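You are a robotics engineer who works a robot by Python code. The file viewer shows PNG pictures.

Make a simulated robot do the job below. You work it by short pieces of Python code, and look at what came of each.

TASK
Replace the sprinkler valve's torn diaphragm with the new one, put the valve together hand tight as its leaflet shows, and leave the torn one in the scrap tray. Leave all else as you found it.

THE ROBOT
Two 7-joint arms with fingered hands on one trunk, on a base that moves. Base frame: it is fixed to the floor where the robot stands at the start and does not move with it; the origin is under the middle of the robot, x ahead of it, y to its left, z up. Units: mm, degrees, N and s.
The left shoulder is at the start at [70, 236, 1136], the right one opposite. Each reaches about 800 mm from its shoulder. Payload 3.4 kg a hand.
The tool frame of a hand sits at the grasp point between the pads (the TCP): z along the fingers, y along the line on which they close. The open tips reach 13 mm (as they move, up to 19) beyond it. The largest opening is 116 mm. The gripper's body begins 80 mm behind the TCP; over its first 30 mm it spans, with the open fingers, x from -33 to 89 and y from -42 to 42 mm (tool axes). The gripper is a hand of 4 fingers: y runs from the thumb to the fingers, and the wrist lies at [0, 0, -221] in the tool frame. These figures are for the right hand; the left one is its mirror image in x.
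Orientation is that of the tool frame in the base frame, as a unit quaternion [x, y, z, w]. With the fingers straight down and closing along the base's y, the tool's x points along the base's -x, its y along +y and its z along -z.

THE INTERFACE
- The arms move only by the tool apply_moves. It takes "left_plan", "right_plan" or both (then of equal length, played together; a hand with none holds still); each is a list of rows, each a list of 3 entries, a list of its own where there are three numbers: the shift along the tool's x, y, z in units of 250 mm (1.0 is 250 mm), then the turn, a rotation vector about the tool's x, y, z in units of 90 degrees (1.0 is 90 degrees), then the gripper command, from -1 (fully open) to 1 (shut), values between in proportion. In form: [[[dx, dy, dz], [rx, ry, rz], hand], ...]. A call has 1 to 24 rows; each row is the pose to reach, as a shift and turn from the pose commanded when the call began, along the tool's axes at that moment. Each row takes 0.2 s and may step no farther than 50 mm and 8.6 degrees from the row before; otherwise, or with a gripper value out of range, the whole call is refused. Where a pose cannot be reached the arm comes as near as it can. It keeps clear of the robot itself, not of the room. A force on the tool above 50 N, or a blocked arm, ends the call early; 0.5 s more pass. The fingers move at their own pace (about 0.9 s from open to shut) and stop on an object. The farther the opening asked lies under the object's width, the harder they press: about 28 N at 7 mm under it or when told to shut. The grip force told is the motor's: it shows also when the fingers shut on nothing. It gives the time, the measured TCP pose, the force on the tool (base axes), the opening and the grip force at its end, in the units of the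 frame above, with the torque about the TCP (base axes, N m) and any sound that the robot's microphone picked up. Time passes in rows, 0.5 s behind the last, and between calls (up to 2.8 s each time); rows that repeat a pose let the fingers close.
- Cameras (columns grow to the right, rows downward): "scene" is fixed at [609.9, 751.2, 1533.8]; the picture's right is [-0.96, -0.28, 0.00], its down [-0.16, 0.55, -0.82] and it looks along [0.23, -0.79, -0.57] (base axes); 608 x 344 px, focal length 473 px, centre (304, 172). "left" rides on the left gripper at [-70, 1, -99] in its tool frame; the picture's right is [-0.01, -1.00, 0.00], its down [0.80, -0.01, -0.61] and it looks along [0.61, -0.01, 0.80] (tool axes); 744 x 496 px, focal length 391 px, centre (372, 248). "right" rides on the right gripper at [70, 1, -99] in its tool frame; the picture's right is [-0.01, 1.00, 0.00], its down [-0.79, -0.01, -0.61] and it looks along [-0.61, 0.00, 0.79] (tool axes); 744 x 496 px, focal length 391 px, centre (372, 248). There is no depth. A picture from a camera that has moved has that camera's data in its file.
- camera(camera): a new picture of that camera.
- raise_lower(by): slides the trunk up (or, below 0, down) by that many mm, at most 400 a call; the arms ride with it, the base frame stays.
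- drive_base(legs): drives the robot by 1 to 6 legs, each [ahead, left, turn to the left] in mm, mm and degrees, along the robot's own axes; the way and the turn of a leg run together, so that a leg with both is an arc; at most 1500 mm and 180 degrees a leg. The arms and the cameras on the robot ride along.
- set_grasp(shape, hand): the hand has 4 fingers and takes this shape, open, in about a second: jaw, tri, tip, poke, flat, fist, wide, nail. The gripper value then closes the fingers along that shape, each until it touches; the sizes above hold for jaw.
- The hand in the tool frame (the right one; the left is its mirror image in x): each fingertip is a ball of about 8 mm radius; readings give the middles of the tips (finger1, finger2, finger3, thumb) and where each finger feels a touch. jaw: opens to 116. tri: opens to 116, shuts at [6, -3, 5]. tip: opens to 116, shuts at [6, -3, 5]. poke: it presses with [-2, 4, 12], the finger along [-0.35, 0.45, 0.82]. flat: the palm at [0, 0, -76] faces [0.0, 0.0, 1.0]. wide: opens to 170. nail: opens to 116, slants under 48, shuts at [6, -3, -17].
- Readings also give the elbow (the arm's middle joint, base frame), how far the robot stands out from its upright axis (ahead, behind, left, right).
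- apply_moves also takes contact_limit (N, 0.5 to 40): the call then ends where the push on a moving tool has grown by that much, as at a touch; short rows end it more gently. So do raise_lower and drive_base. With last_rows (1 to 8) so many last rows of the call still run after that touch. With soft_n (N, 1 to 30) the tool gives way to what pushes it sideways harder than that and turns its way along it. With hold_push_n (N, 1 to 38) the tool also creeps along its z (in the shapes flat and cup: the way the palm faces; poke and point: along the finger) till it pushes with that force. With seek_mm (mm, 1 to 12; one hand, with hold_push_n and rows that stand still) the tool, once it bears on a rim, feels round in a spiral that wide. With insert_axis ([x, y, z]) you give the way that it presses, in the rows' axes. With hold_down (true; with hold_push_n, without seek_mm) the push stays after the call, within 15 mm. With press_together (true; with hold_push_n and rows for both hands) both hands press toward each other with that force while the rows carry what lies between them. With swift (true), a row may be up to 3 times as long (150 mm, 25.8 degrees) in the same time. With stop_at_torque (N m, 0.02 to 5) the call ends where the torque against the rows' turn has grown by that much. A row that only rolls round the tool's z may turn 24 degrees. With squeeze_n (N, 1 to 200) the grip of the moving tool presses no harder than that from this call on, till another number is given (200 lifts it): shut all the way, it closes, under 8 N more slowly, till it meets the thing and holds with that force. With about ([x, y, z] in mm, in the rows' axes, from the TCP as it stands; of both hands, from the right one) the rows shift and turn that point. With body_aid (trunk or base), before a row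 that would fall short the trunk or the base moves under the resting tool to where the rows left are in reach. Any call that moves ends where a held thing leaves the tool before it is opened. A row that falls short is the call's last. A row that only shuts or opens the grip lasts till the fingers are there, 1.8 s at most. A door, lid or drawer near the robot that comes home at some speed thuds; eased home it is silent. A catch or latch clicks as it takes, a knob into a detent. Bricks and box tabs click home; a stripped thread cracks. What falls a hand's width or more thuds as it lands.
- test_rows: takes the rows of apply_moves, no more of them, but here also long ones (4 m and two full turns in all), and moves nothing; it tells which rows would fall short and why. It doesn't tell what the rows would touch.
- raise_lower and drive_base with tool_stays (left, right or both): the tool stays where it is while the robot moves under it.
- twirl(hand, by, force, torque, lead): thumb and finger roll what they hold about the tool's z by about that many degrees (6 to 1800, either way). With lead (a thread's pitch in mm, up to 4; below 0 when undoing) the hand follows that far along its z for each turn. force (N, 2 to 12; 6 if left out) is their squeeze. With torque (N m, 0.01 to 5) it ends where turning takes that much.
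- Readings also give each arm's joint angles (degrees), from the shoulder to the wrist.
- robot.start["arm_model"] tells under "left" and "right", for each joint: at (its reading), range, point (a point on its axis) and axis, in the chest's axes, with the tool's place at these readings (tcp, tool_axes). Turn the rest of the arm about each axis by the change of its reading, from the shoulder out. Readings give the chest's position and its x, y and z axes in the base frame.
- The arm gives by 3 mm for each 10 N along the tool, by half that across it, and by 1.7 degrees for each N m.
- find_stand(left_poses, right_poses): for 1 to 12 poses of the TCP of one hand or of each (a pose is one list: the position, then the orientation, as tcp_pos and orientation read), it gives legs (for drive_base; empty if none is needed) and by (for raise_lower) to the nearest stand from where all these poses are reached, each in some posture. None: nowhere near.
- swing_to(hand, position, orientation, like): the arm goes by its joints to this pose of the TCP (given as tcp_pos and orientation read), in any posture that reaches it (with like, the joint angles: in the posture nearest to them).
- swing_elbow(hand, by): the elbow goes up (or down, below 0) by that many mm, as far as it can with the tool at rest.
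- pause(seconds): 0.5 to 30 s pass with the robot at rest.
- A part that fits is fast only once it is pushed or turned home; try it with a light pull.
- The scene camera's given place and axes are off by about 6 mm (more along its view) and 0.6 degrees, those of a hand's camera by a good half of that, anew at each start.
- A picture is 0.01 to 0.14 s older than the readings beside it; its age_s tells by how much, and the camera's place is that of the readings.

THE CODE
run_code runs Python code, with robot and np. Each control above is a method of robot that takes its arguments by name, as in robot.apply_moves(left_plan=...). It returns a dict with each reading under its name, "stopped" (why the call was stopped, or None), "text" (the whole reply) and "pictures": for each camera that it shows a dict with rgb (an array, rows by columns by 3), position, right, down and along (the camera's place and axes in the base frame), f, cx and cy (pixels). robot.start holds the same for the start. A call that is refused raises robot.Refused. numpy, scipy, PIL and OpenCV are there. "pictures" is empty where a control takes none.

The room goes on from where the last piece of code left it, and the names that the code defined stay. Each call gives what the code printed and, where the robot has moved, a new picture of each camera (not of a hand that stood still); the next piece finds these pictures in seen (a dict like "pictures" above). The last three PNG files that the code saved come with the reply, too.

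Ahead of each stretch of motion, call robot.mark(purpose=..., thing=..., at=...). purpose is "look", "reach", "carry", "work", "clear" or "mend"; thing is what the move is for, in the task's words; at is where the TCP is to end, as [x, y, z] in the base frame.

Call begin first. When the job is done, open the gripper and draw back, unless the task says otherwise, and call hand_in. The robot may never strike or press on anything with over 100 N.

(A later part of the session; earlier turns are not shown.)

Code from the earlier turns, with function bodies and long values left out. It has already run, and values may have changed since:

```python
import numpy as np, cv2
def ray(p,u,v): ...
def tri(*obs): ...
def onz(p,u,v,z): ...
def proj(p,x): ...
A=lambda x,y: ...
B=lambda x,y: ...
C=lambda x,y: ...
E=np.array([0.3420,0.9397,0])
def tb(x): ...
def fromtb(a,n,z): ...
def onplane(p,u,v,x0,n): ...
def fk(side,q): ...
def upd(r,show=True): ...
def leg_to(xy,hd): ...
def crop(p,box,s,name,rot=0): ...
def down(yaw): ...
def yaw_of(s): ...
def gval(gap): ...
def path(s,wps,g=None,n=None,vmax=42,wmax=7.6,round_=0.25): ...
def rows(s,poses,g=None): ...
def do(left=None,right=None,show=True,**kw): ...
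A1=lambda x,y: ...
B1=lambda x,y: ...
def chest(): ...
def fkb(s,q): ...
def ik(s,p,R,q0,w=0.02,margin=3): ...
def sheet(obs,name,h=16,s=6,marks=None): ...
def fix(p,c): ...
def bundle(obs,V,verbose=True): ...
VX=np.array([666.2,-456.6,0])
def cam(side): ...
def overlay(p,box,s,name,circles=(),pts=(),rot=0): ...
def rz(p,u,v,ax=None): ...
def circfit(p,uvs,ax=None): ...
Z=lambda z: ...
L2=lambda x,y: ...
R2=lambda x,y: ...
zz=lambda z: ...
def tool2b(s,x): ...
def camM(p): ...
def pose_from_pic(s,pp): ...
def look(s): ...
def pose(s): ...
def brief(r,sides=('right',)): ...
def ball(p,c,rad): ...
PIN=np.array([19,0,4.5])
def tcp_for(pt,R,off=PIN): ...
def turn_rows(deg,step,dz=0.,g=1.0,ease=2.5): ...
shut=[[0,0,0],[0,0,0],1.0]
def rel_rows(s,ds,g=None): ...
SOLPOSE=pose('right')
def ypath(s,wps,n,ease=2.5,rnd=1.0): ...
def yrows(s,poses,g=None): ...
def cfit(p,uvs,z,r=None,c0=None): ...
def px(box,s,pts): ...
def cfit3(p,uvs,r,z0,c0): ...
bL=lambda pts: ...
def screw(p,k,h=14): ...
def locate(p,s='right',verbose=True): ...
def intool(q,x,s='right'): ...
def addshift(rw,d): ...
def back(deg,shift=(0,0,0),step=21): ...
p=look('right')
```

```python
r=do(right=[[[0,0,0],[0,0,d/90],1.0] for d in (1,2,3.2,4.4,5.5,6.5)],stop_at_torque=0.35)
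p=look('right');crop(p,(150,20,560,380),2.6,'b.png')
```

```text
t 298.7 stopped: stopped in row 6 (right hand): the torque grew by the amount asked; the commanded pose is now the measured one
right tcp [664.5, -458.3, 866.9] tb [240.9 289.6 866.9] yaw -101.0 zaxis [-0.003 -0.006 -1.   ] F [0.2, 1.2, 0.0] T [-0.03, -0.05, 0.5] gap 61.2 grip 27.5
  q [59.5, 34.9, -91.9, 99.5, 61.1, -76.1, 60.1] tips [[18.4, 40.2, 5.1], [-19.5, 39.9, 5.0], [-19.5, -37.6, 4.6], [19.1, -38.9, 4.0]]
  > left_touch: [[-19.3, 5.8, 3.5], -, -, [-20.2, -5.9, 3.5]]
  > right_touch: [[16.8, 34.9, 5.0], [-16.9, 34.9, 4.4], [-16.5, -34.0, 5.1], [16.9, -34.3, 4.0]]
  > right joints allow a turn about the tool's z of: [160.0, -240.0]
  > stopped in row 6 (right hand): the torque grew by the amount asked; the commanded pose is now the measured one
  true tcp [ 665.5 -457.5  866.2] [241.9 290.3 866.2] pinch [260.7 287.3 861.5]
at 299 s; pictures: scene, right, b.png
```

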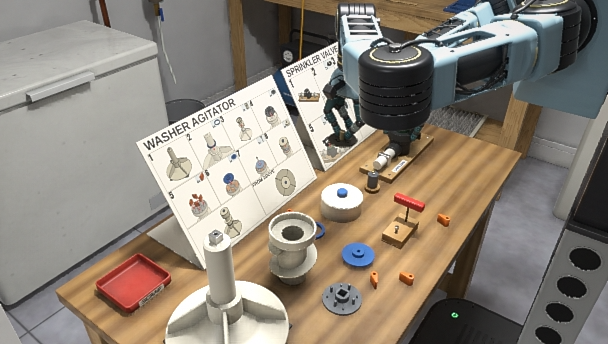

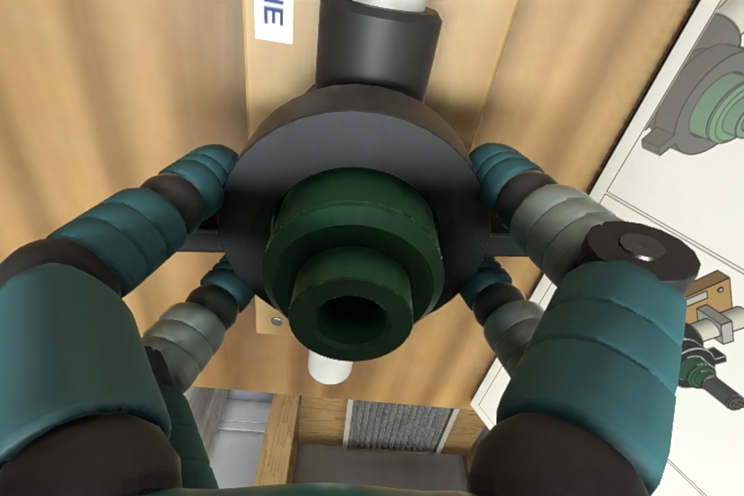

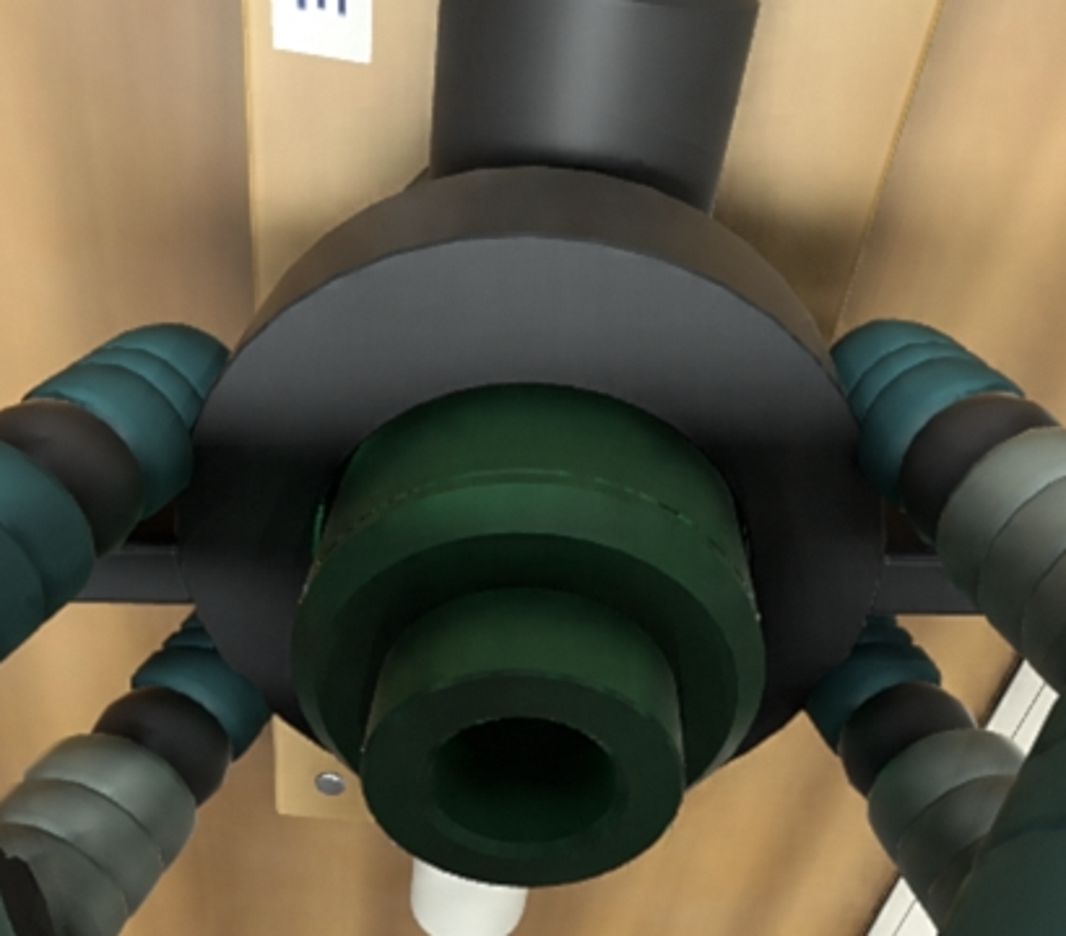

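```python
robot.mark(purpose='clear',thing='ring nut',at=Z(935).tolist())
r=do(right=[[[0,0,0],[0,0,0],gval(92)]],show=False)
look('right');p0=pose('right')[0];y0=yaw_of('right');dy=107.5-y0;R=down(107.5)
SOLC=SOLPOSE[0]+SOLPOSE[1].apply(PIN)
tr=tcp_for(np.r_[SOLC[:2],858],R)
pl=ypath('right',[(p0+[0,0,35],0),(p0+[0,0,78]+20*E,45),(np.r_[tr[:2]-20*E[:2],935],dy-35),(tr+[0,0,20],dy),(tr,dy)],17)
rw=yrows('right',pl,g=[gval(92)]*6+list(np.linspace(gval(92),gval(44),8))+[gval(44)]*3);print(max(abs(np.diff([0]+[x[1][2]*90 for x in rw]))))
tx=robot.test_rows(right_plan=rw)['text'];print(tx.split('\n')[0])
if 'every row' in tx:
    robot.mark(purpose='reach',thing='solenoid',at=tcp_for(SOLC,R).tolist())
    r=do(right=rw,swift=True)
    pR=look('right');overlay(pR,(270,40,440,230),5.5,'a.png',[(np.r_[SOLC[:2],829],13.6,'cyan'),(np.r_[SOLC[:2],790.5],20,'red')])
    pL=look('left');u=proj(pL,Z(880));overlay(pL,(u[0]-55,u[1]-55,u[0]+55,u[1]+60),8,'b.png',rot=180)
```

```text
15.391524426028127
every row is in reach
t 303.9 stopped: None
right tcp [708.6, -255.3, 862.5] tb [446.7 261.6 862.5] yaw 107.7 zaxis [ 0.007  0.001 -1.   ] F [0.4, 0.3, 0.1] T [-0.01, 0.01, 0.0] gap 44.2 grip 0.1
  q [70.1, -5.9, -108.2, 71.8, 74.7, -69.1, -133.4] tips [[19.0, 29.7, 5.2], [-19.2, 30.3, 5.0], [-18.7, -29.9, 6.4], [18.5, -30.4, 5.1]]
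  > left_touch: [[-19.0, 5.6, 3.9], -, -, [-19.9, -5.2, 3.4]]
  > right joints allow a turn about the tool's z of: [320.0, -40.0]
  true tcp [ 709.8 -253.6  861.1] [448.7 262.1 861.1] pinch [433.7 273.8 856.7]
at 304 s; pictures: scene, right, a.png, b.png
```

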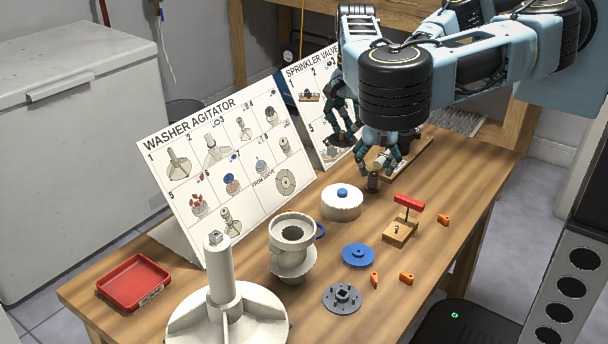

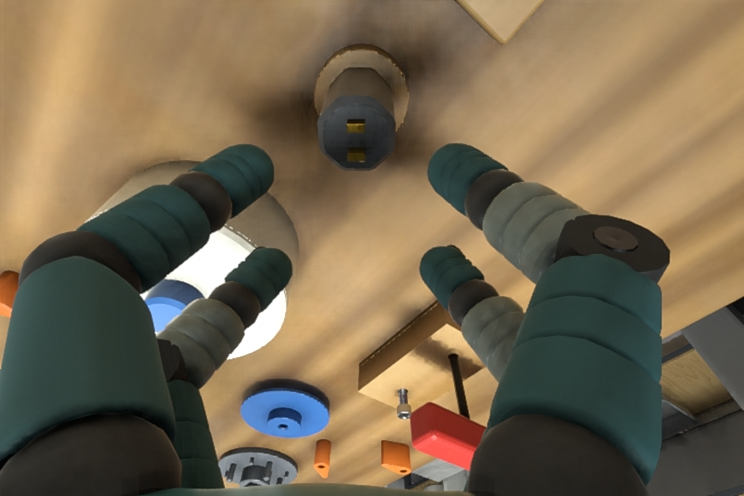

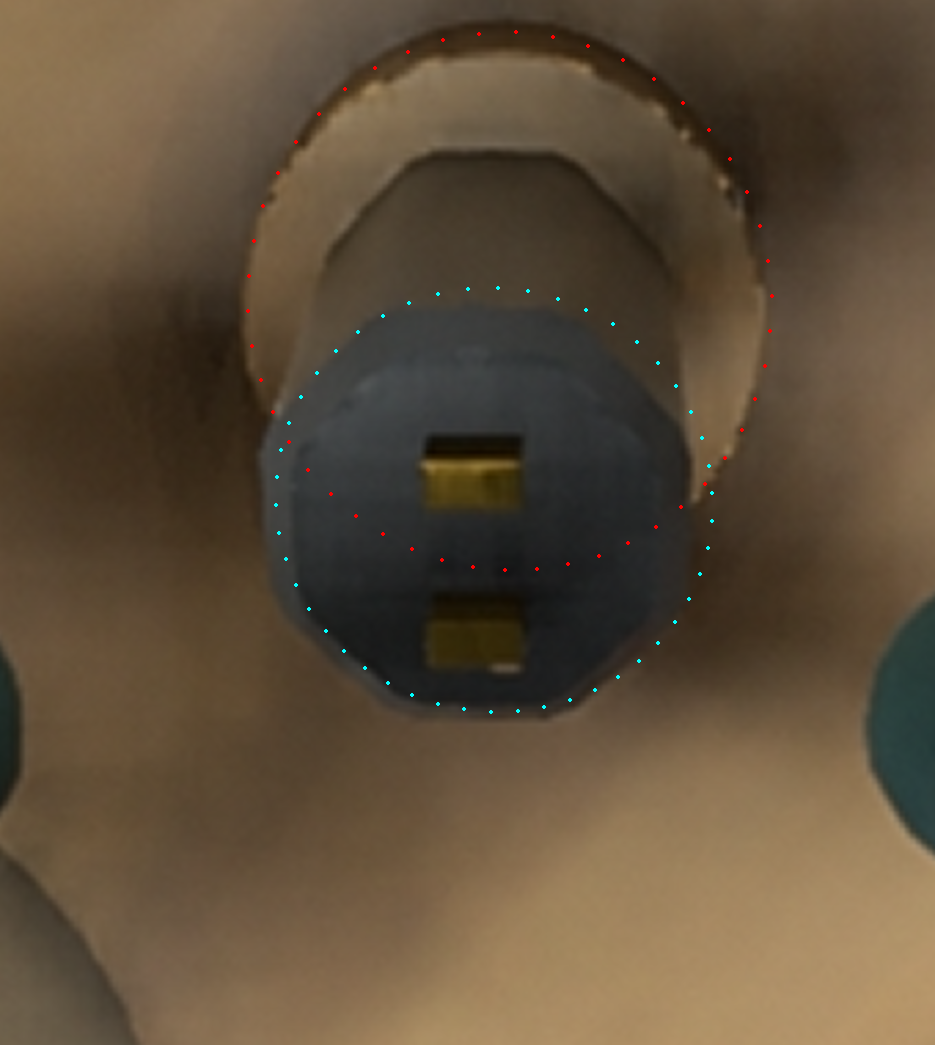

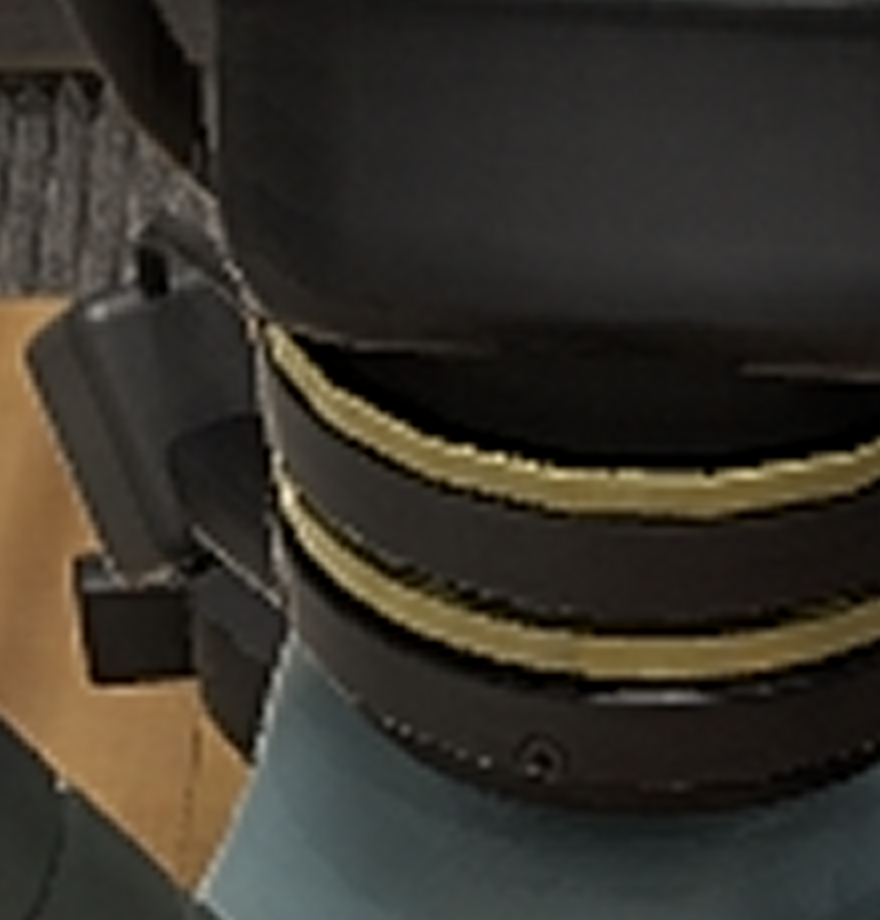

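```python
c=cfit(pR,px((270,40),5.5,[(260,505),(692,510),(476,306),(480,718)]),828,13.2,SOLC)
cfit(pR,px((270,40),5.5,[(493,152),(325,262),(668,258)]),791,13.6,SOLC)
R=down(108.5);tr=tcp_for(np.r_[c[:2],817.5],R)
r=do(right=rows('right',path('right',[(tr,R)],n=5),g=gval(38)))
pR=look('right');pc=tool2b('right',PIN)
overlay(pR,(270,40,440,250),5,'a.png',[(pc+[0,0,10.5],13.4,'cyan'),(pc-[0,0,26.5],13.6,'red')])
```

```text
centre tb [434. 273. 828.] r 13.2 res [0.4 0.4 0.2 0.2]
  centre tb [433.8 272.8 791. ] r 13.6 res [-0.4  0.5  0.5]
t 305.4 stopped: None
right tcp [708.9, -254.5, 823.5] tb [447.6 261.6 823.5] yaw 108.1 zaxis [-0.001 -0.004 -1.   ] F [-0.2, -0.2, -0.1] T [0.01, -0.02, -0.01] gap 39.1 grip 0.1
  q [65.0, -8.7, -110.1, 63.9, 73.1, -65.8, -137.1] tips [[19.2, 27.0, 4.0], [-19.1, 27.2, 5.7], [-18.7, -26.8, 4.2], [19.4, -26.9, 3.3]]
  > left_touch: [[-18.9, 5.6, 4.0], -, -, [-19.6, -6.1, 3.9]]
  > right joints allow a turn about the tool's z of: [320.0, -30.0]
  true tcp [ 709.3 -252.7  821.3] [449.3 261.4 821.3] pinch [434.4 273.1 816.8]
at 305 s; pictures: scene, right, a.png
```

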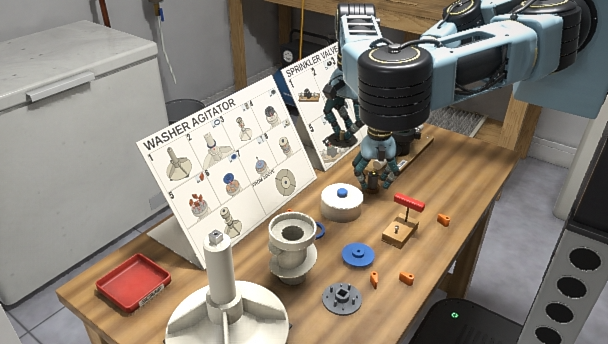

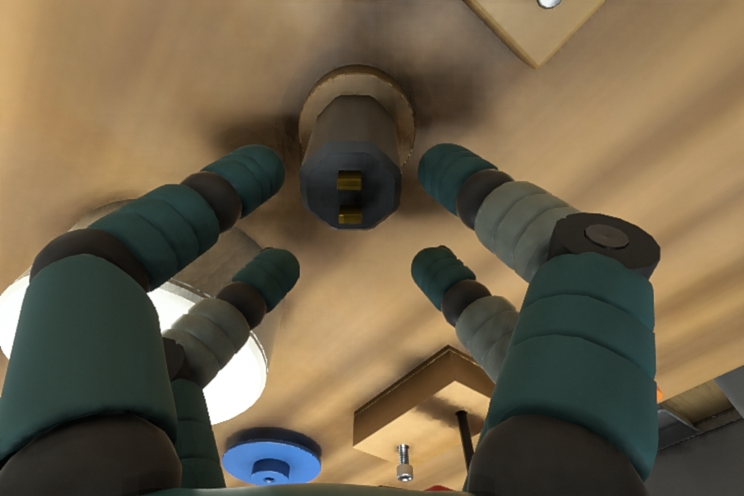

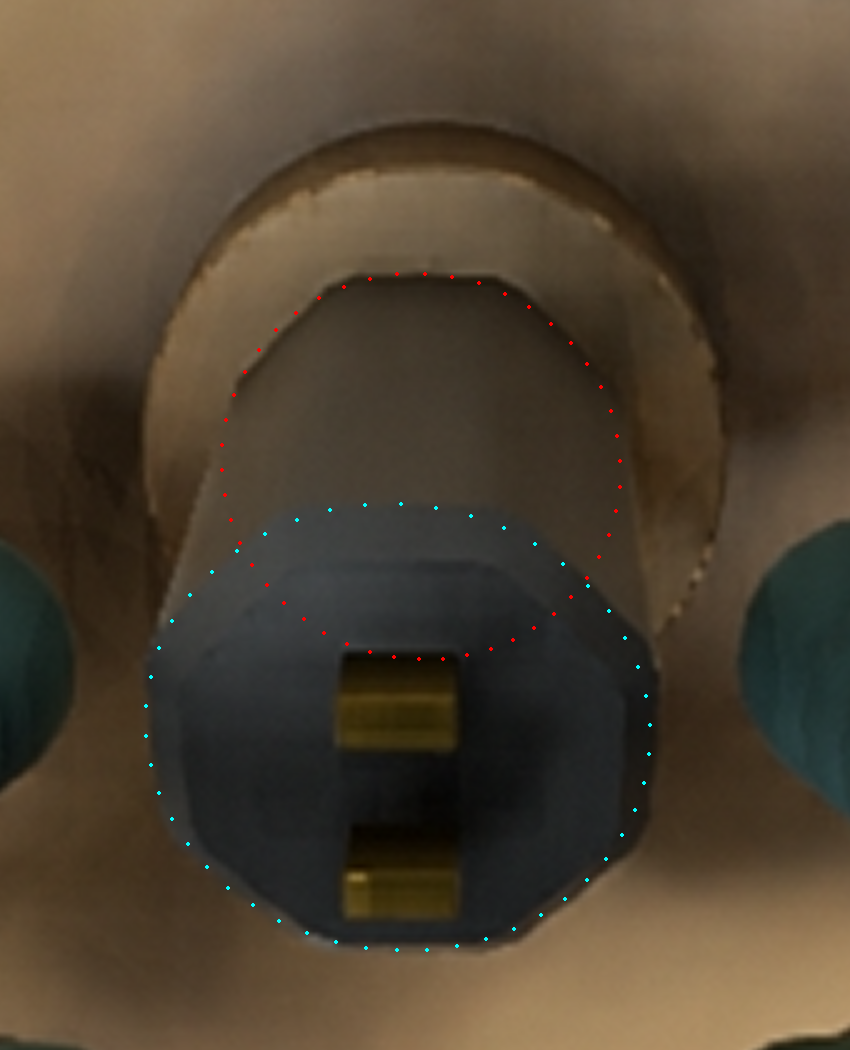

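```python
r=do(right=[shut,shut],show=False);r=do(right=[shut],show=False);print(r['right_grip_force'],r.get('right_touch'))
look('right');p0=pose('right')[0];R=down(108.3)
tr=tcp_for(Z(946),R)
robot.mark(purpose='carry',thing='solenoid onto the bonnet',at=tcp_for(Z(934),R).tolist())
pl=path('right',[(p0+[0,0,70],R),(np.r_[p0[:2]-35*E[:2],955],R),(tr+[0,0,16]+20*E,R),(tr,R)],n=14)
r=do(right=rows('right',pl))
pR=look('right');pc=tool2b('right',PIN)
overlay(pR,(250,0,460,250),4.5,'a.png',[(pc+[0,0,10.5],13.4,'cyan'),(pc-[0,0,26.5],13.6,'red'),(np.r_[pc[:2],902],14.3,'yellow'),(np.r_[pc[:2],872],39.2,'magenta')])
pL=look('left');u=proj(pL,Z(895));overlay(pL,(u[0]-45,u[1]-45,u[0]+45,u[1]+50),10,'b.png',rot=180)
```

```text
28.2 [[19.0, 13.7, 4.0], None, None, [19.3, -14.1, 3.3]]
t 311.4 stopped: None
right tcp [659.5, -440.6, 953.7] tb [255.8 278.8 953.7] yaw 108.6 zaxis [ 0.     0.001 -1.   ] F [-0.4, -0.1, -0.6] T [0.0, 0.05, 0.03] gap 16.7 grip 28.1
  q [83.1, 35.6, -105.0, 110.6, 77.6, -74.2, -140.8] tips [[19.1, 19.3, 4.2], [-18.3, 4.5, 3.9], [-18.6, -5.0, 5.0], [19.0, -18.4, 2.7]]
  > left_touch: [[-19.0, 5.5, 4.6], -, -, [-20.1, -5.5, 4.2]]
  > right_touch: [[19.3, 13.8, 4.0], -, -, [19.0, -12.4, 2.7]]
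  > right joints allow a turn about the tool's z of: [320.0, -30.0]
  true tcp [ 661.7 -439.9  952.9] [257.2 280.7 952.9] pinch [242.4 292.5 948.4]
at 311 s; pictures: scene, right, a.png, b.png
```

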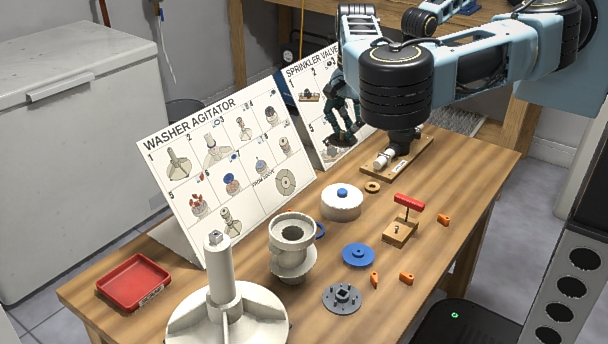

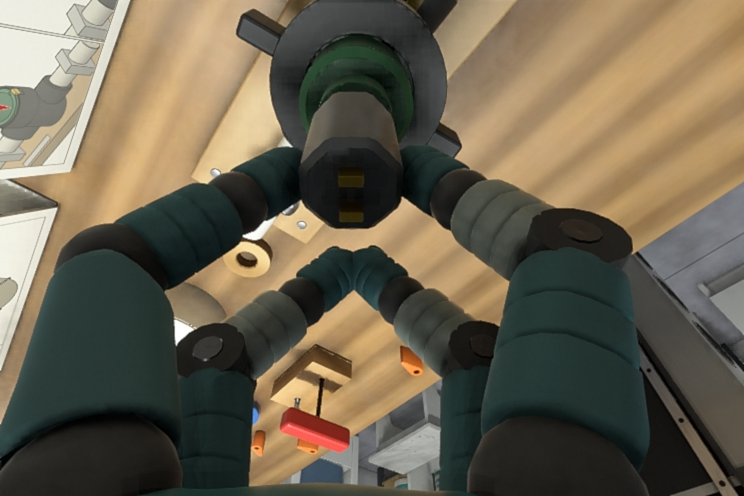

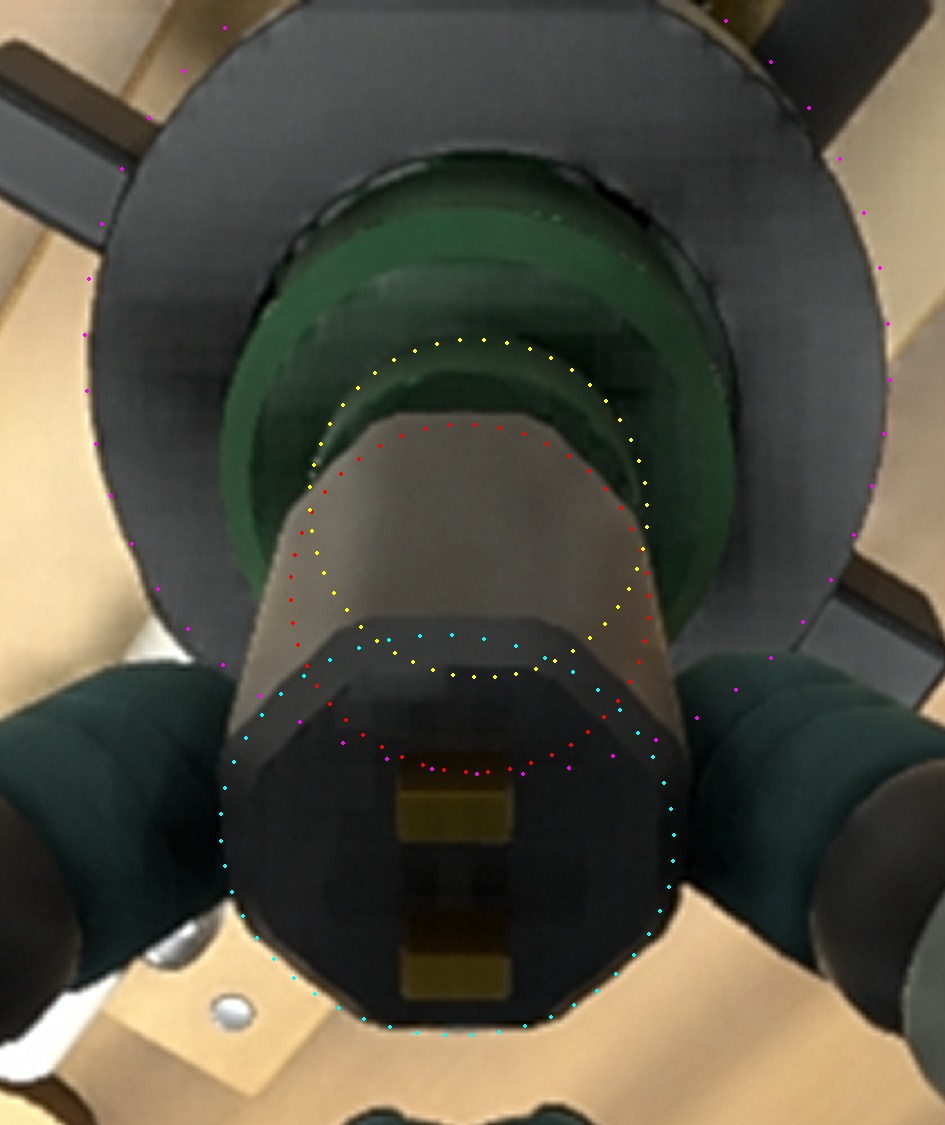

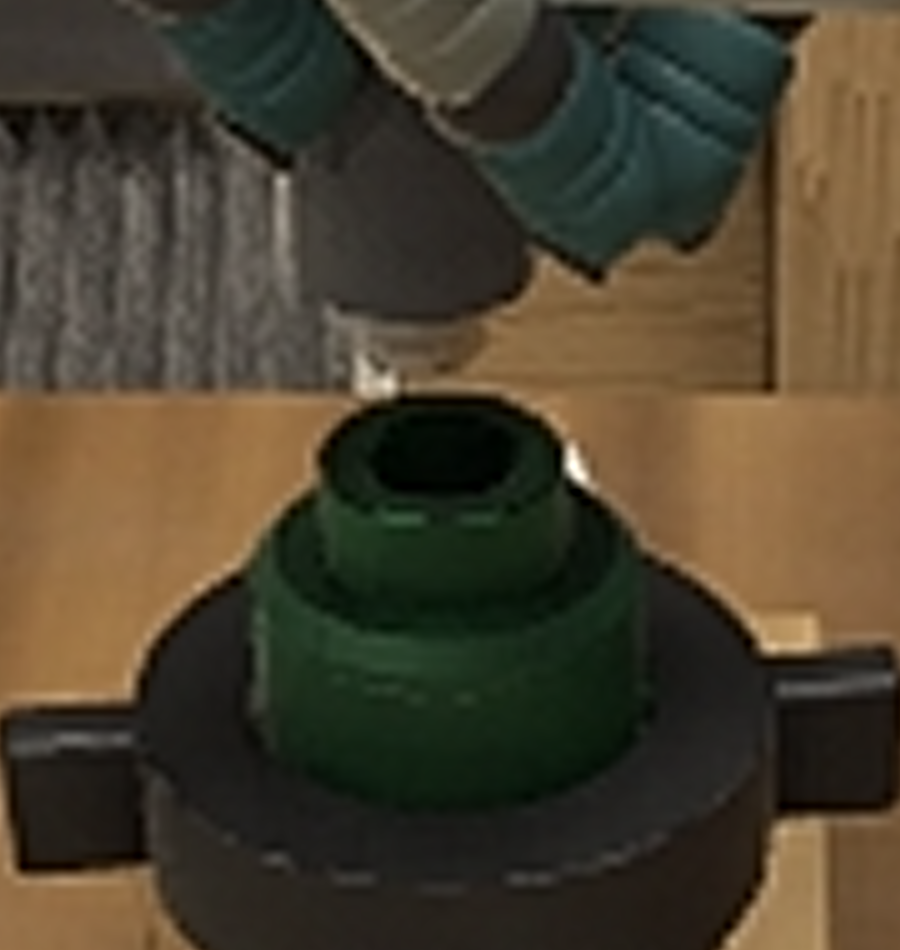

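```python
bx=(250,0);s=4.5;pc=tool2b('right',PIN);p0,R0=pose('right')
def T(x): return R0.inv().apply(x-p0).round(2)
top=cfit(pR,px(bx,s,[(222,820),(688,825),(458,618),(454,1028)]),pc[2]+9.5,13.1,pc)
top3=cfit3(pR,px(bx,s,[(222,820),(688,825),(458,618),(454,1028)]),13.1,pc[2]+9.5,pc)
bot=cfit(pR,px(bx,s,[(462,412),(340,462),(585,465)]),pc[2]-26.5,13.1,pc)
nk=cfit(pR,px(bx,s,[(478,371),(400,388),(345,430),(560,392),(612,435),(640,505)]),902,14.3,VX)
br=cfit(pR,px(bx,s,[(221,470),(738,470),(480,207),(300,280),(660,280)]),887,23.7,VX)
rg=cfit(pR,px(bx,s,[(90,350),(887,370),(160,125),(822,155),(160,615),(853,550)]),872,39.2,VX)
rg3=cfit3(pR,px(bx,s,[(90,350),(887,370),(160,125),(822,155),(160,615),(853,550)]),39.2,872,VX)
for n,x in dict(top=top,top3=top3,bot=bot,neck=nk,barrel=br,ring=rg,ring3=rg3).items(): print(n,T(x))
```

```text
centre tb [241.9 292.4 957.9] r 13.1 res [0.8 0.8 0.6 0.7]
  centre tb [239.7 293.7 962.7] res [ 0.1  0.1 -0.1 -0.1]
  centre tb [241.6 293.6 921.9] r 13.1 res [ 0.1 -0.1 -0.1]
  centre tb [244.2 291.2 902. ] r 14.3 res [-0.1 -0.1  0.1  0.   0.2 -0.2]
  centre tb [244.6 291.2 887. ] r 23.7 res [ 0.2 -0.  -0.1 -0.2  0.2]
  centre tb [244.  291.4 872. ] r 39.2 res [-0.3  0.1  0.2  0.2  0.4  0. ]
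  centre tb [244.  291.4 872.5] res [-0.4  0.   0.1  0.1  0.3 -0.1]
top [19.27  0.4  -5.  ]
top3 [21.83  0.71 -9.73]
bot [20.31 -0.35 31.  ]
neck [16.76 -0.08 50.93]
barrel [16.47 -0.29 65.93]
ring [17.02 -0.11 80.93]
ring3 [17.09 -0.1  80.41]
at 311 s; pictures: none, as the robot has not moved
```

```python
def trow(x,y,z,g=1.0): return [[x/250,y/250,z/250],[0,0,0],g]
r=do(right=[trow(-2.2,0.3,1.5),trow(-3.7,0.5,4),trow(-3.7,0.5,7),trow(-3.7,0.5,8.5)],contact_limit=3)
pR=look('right');pc=tool2b('right',[20.5,-0.5,4.5])
overlay(pR,(250,0,460,250),4.5,'a.png',[(pc-[0,0,25.5],13.6,'red'),(np.r_[pc[:2],902],14.3,'yellow'),(np.r_[pc[:2],872],39.2,'magenta'),(np.r_[pc[:2],887],23.7,'cyan')])
pL=look('left');u=proj(pL,Z(895));overlay(pL,(u[0]-45,u[1]-45,u[0]+45,u[1]+50),10,'b.png',rot=180)
```

```text
t 312.7 stopped: None
right tcp [658.3, -439.1, 946.5] tb [256.8 277.2 946.5] yaw 108.6 zaxis [-0.001  0.003 -1.   ] F [0.0, -0.3, -0.9] T [0.02, 0.0, 0.04] gap 16.7 grip 28.5
  q [82.1, 35.0, -105.6, 110.2, 76.4, -73.5, -140.1] tips [[19.1, 19.3, 4.2], [-18.3, 4.5, 3.9], [-18.6, -5.0, 5.0], [19.0, -18.4, 2.7]]
  > left_touch: [[-18.5, 4.5, 4.2], -, -, [-19.8, -5.9, 3.6]]
  > right_touch: [[19.6, 14.3, 3.9], -, -, [19.1, -13.1, 3.3]]
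  > right joints allow a turn about the tool's z of: [320.0, -30.0]
  true tcp [ 659.2 -438.2  943.6] [257.9 277.7 943.6] pinch [243.1 289.6 939. ]
at 313 s; pictures: scene, right, a.png, b.png
```

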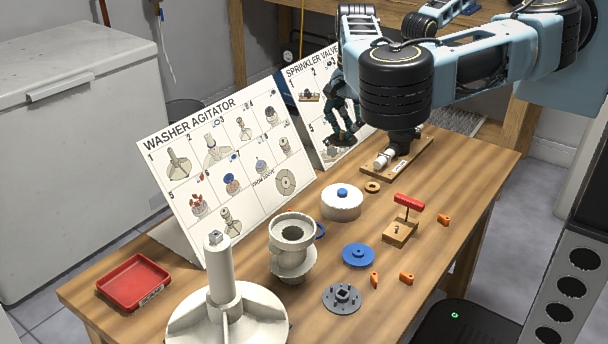

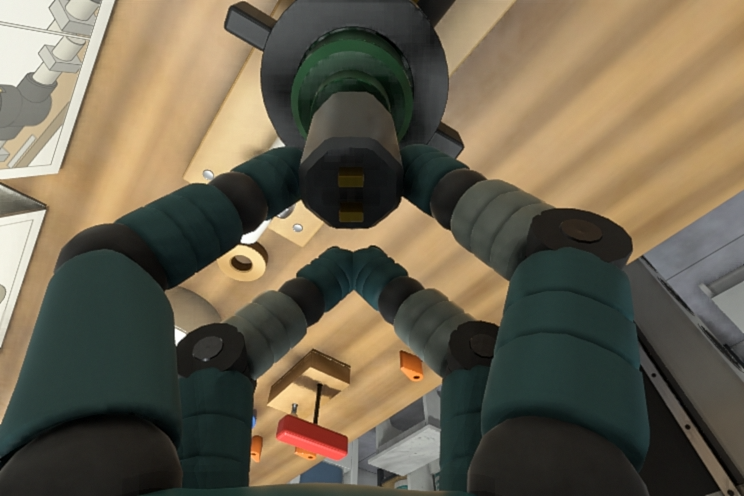

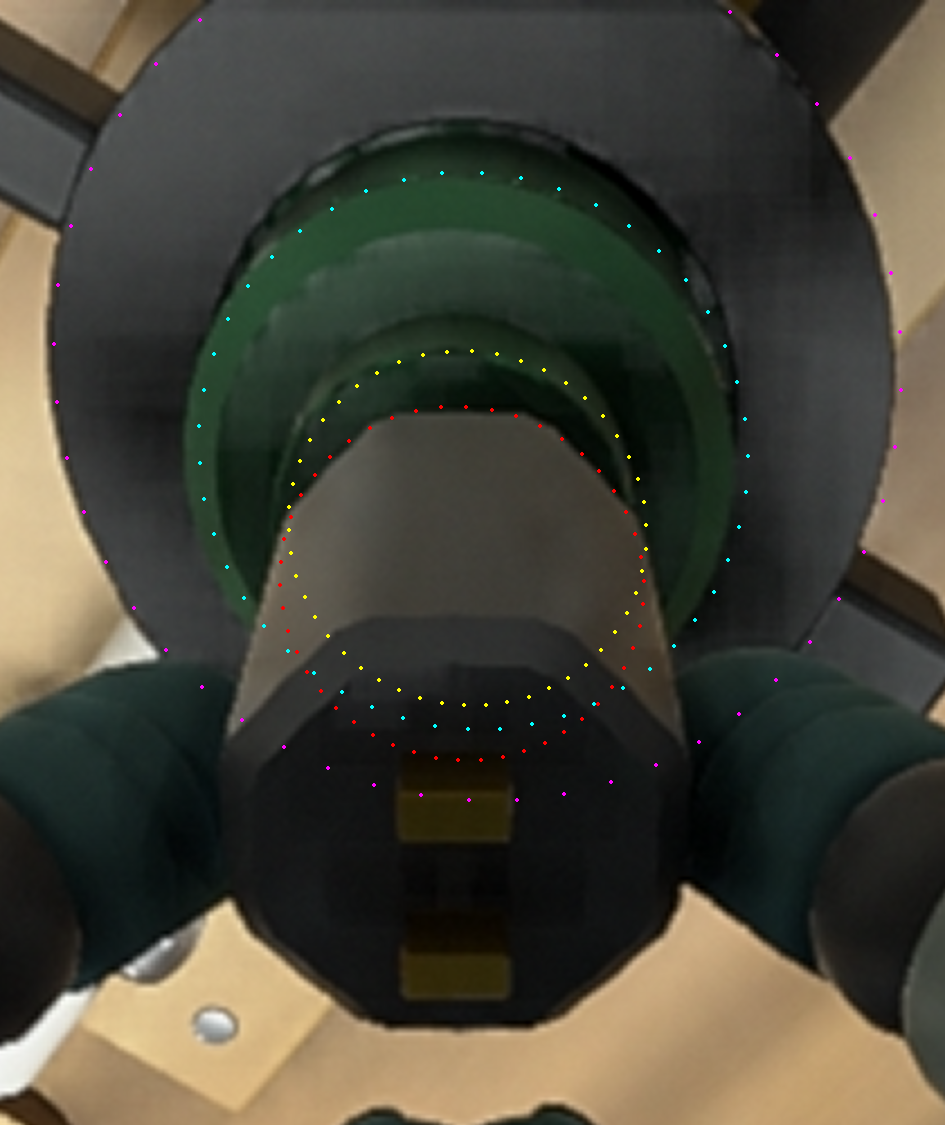

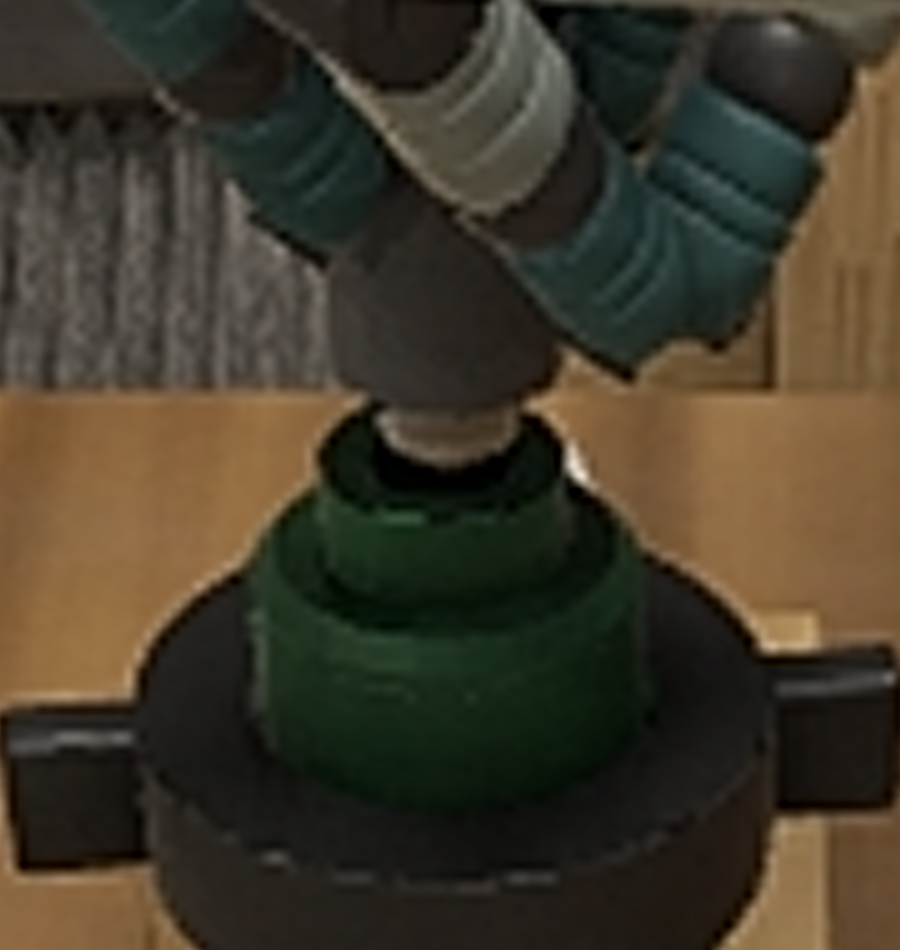

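```python
r=do(right=[trow(-0.2,-0.9,d) for d in (0.5,1.5,3,4.5,6,7.5,9,10.5)],contact_limit=3)
pR=look('right');pc=tool2b('right',[20.5,-0.5,4.5])
overlay(pR,(250,0,460,250),4.5,'a.png',[(pc-[0,0,25.5],13.6,'red'),(np.r_[pc[:2],902],14.3,'yellow'),(np.r_[pc[:2],872],39.2,'magenta'),(np.r_[pc[:2],887],23.7,'cyan')])
pL=look('left');u=proj(pL,Z(895));overlay(pL,(u[0]-45,u[1]-45,u[0]+45,u[1]+50),10,'b.png',rot=180)
```

```text
t 314.8 stopped: stopped in row 8 (right hand): the force on the tool changed by as much as was asked; the commanded pose now lies on the row's line, as far along as the tool got
right tcp [658.9, -437.7, 937.4] tb [258.3 277.3 937.4] yaw 108.6 zaxis [-0.003  0.001 -1.   ] F [-0.7, 0.5, -0.4] T [0.0, 0.1, 0.0] gap 16.7 grip 28.2
  q [81.3, 34.3, -105.9, 109.1, 75.9, -73.0, -140.3] tips [[19.0, 18.2, 4.6], [-18.3, 4.5, 3.9], [-18.6, -5.0, 5.0], [19.0, -18.4, 2.7]]
  > left_touch: [[-18.9, 4.5, 3.8], -, -, [-20.3, -5.7, 4.2]]
  > right_touch: [[19.5, 14.5, 3.7], -, -, [20.1, -13.9, 2.3]]
  > right joints allow a turn about the tool's z of: [340.0, -30.0]
  > stopped in row 8 (right hand): the force on the tool changed by as much as was asked; the commanded pose now lies on the row's line, as far along as the tool got
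  true tcp [ 660.2 -436.8  936.9] [259.6 278.2 936.9] pinch [244.7 290.  932.4]
at 315 s; pictures: scene, right, a.png, b.png
```

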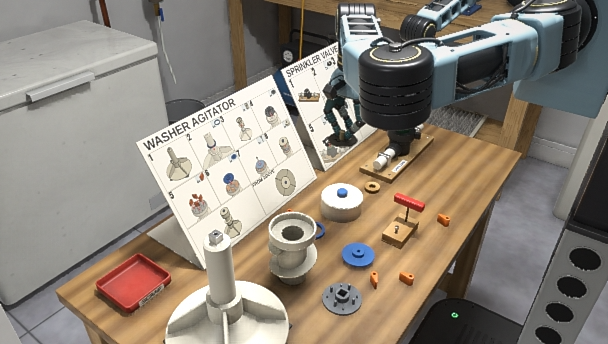

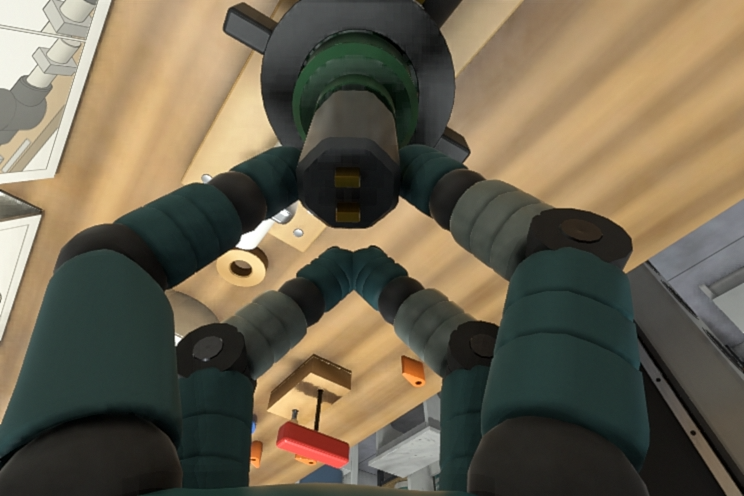

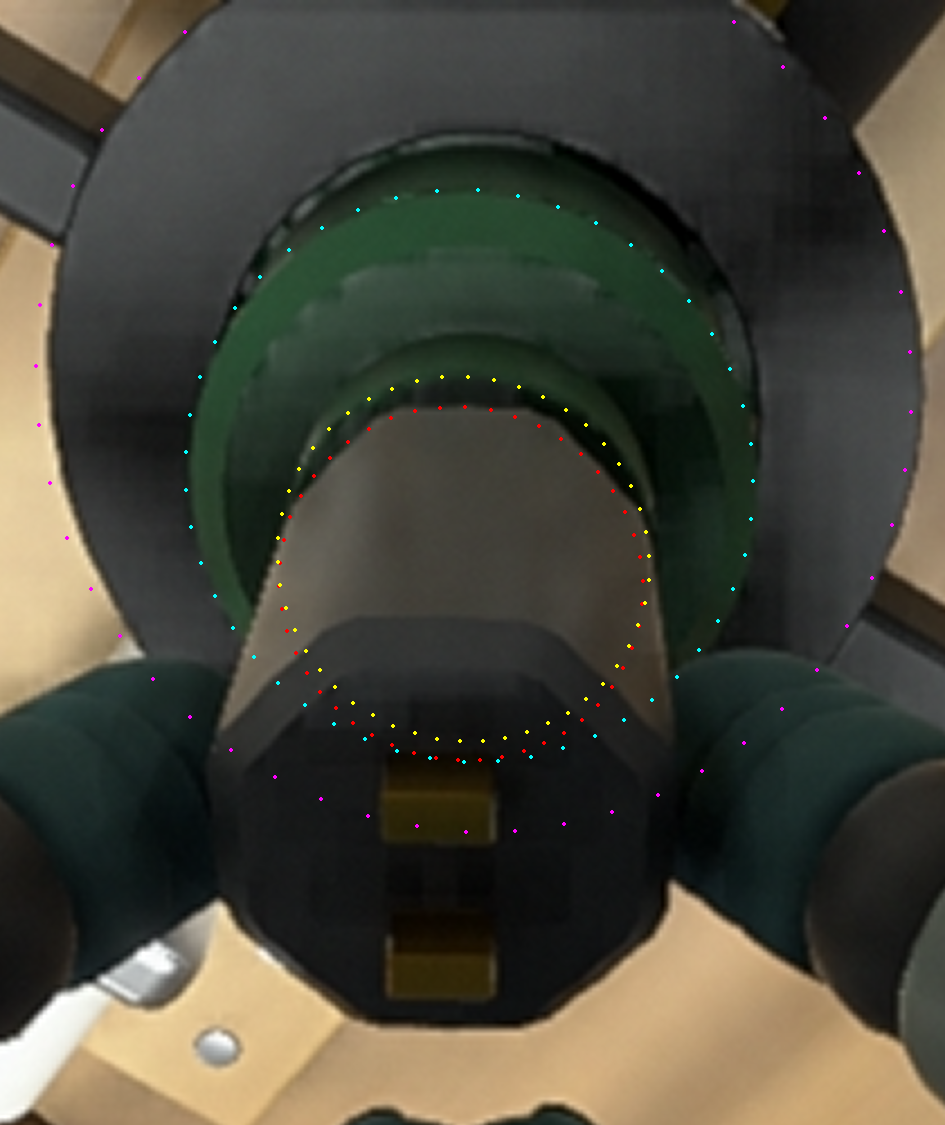

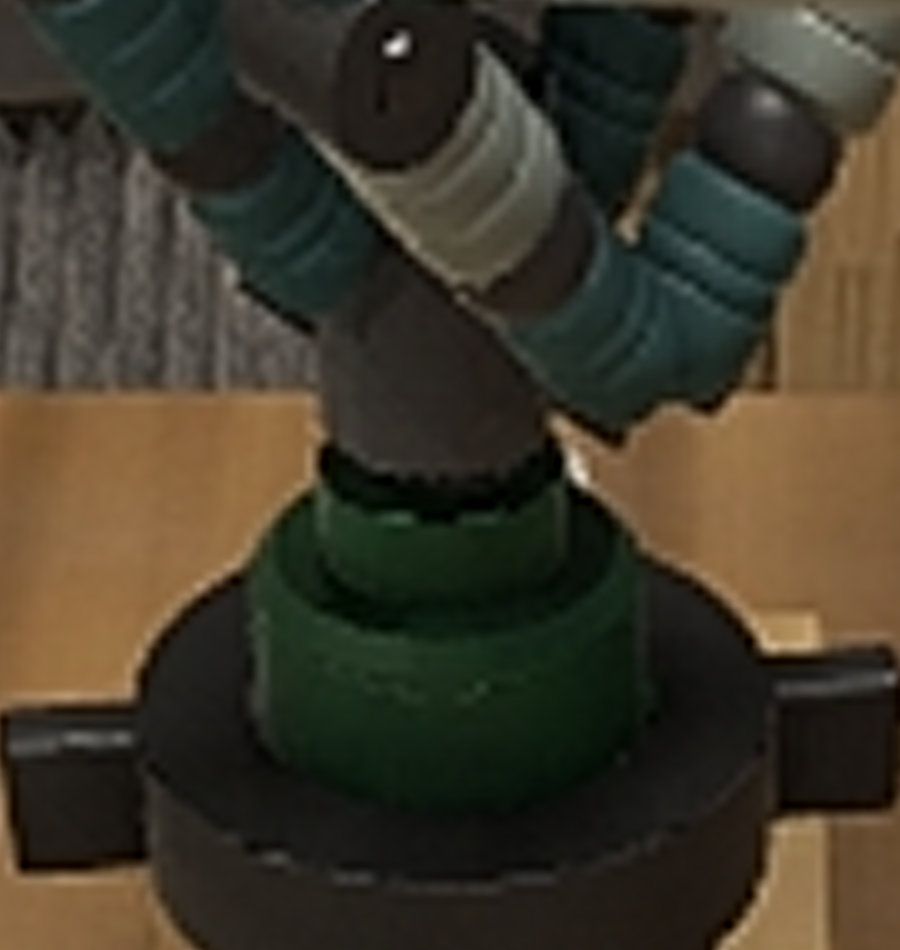

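```python
AB=[20.4,-0.3,4.5]
robot.mark(purpose='work',thing='screw the solenoid in',at=tcp_for(Z(928),down(108)).tolist())
r=do(right=[shut]+turn_rows(155,8.2),about=AB,hold_push_n=3,stop_at_torque=0.25)
if not r['stopped']:
    r=do(right=turn_rows(150,8.2),about=AB,hold_push_n=3,stop_at_torque=0.25)
pL=look('left');overlay(pL,(u[0]-45,u[1]-45,u[0]+45,u[1]+50),10,'b.png',rot=180)
pR=look('right');crop(pR,(280,70,420,240),5,'a.png')
```

```text
t 319.8 stopped: None
right tcp [680.2, -472.5, 937.0] tb [232.9 309.2 937. ] yaw -46.4 zaxis [-0.003  0.008 -1.   ] F [1.8, -1.9, 3.9] T [0.02, 0.05, 0.08] gap 16.5 grip 28.2
  q [67.5, 38.3, -88.8, 104.0, 69.9, -81.6, 3.8] tips [[19.0, 18.2, 4.6], [-18.3, 4.5, 3.9], [-18.6, -5.0, 5.0], [18.8, -18.8, 2.9]]
  > left_touch: [[-19.4, 5.1, 4.1], -, -, [-19.9, -6.3, 5.1]]
  > right_touch: [[19.7, 12.7, 4.4], -, -, [19.2, -14.1, 2.8]]
  > right joints allow a turn about the tool's z of: [200.0, -180.0]
  true tcp [ 681.  -471.5  936.6] [234.1 309.6 936.6] pinch [242.6 292.6 932.2]
t 324.3 stopped: None
right tcp [645.1, -452.4, 936.0] tb [239.8 269.3 936. ] yaw 163.6 zaxis [ 0.003  0.003 -1.   ] F [-2.0, -1.3, 1.9] T [0.0, -0.01, -0.05] gap 16.5 grip 27.3
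  q [47.2, 37.4, -69.7, 112.4, 56.5, -94.7, 154.3] tips [[18.7, 17.8, 3.6], [-18.3, 4.5, 3.9], [-18.6, -5.0, 5.0], [19.1, -18.0, 3.4]]
  > left_touch: [[-19.4, 5.1, 4.1], -, -, [-19.9, -5.8, 3.6]]
  > right_touch: [[19.1, 12.8, 3.1], -, -, [19.4, -14.1, 3.0]]
  > right joints allow a turn about the tool's z of: [40.0, -330.0]
  true tcp [ 646.8 -449.8  934.5] [242.8 270.1 934.5] pinch [244.  289.1 930.1]
at 324 s; pictures: scene, right, b.png, a.png
```

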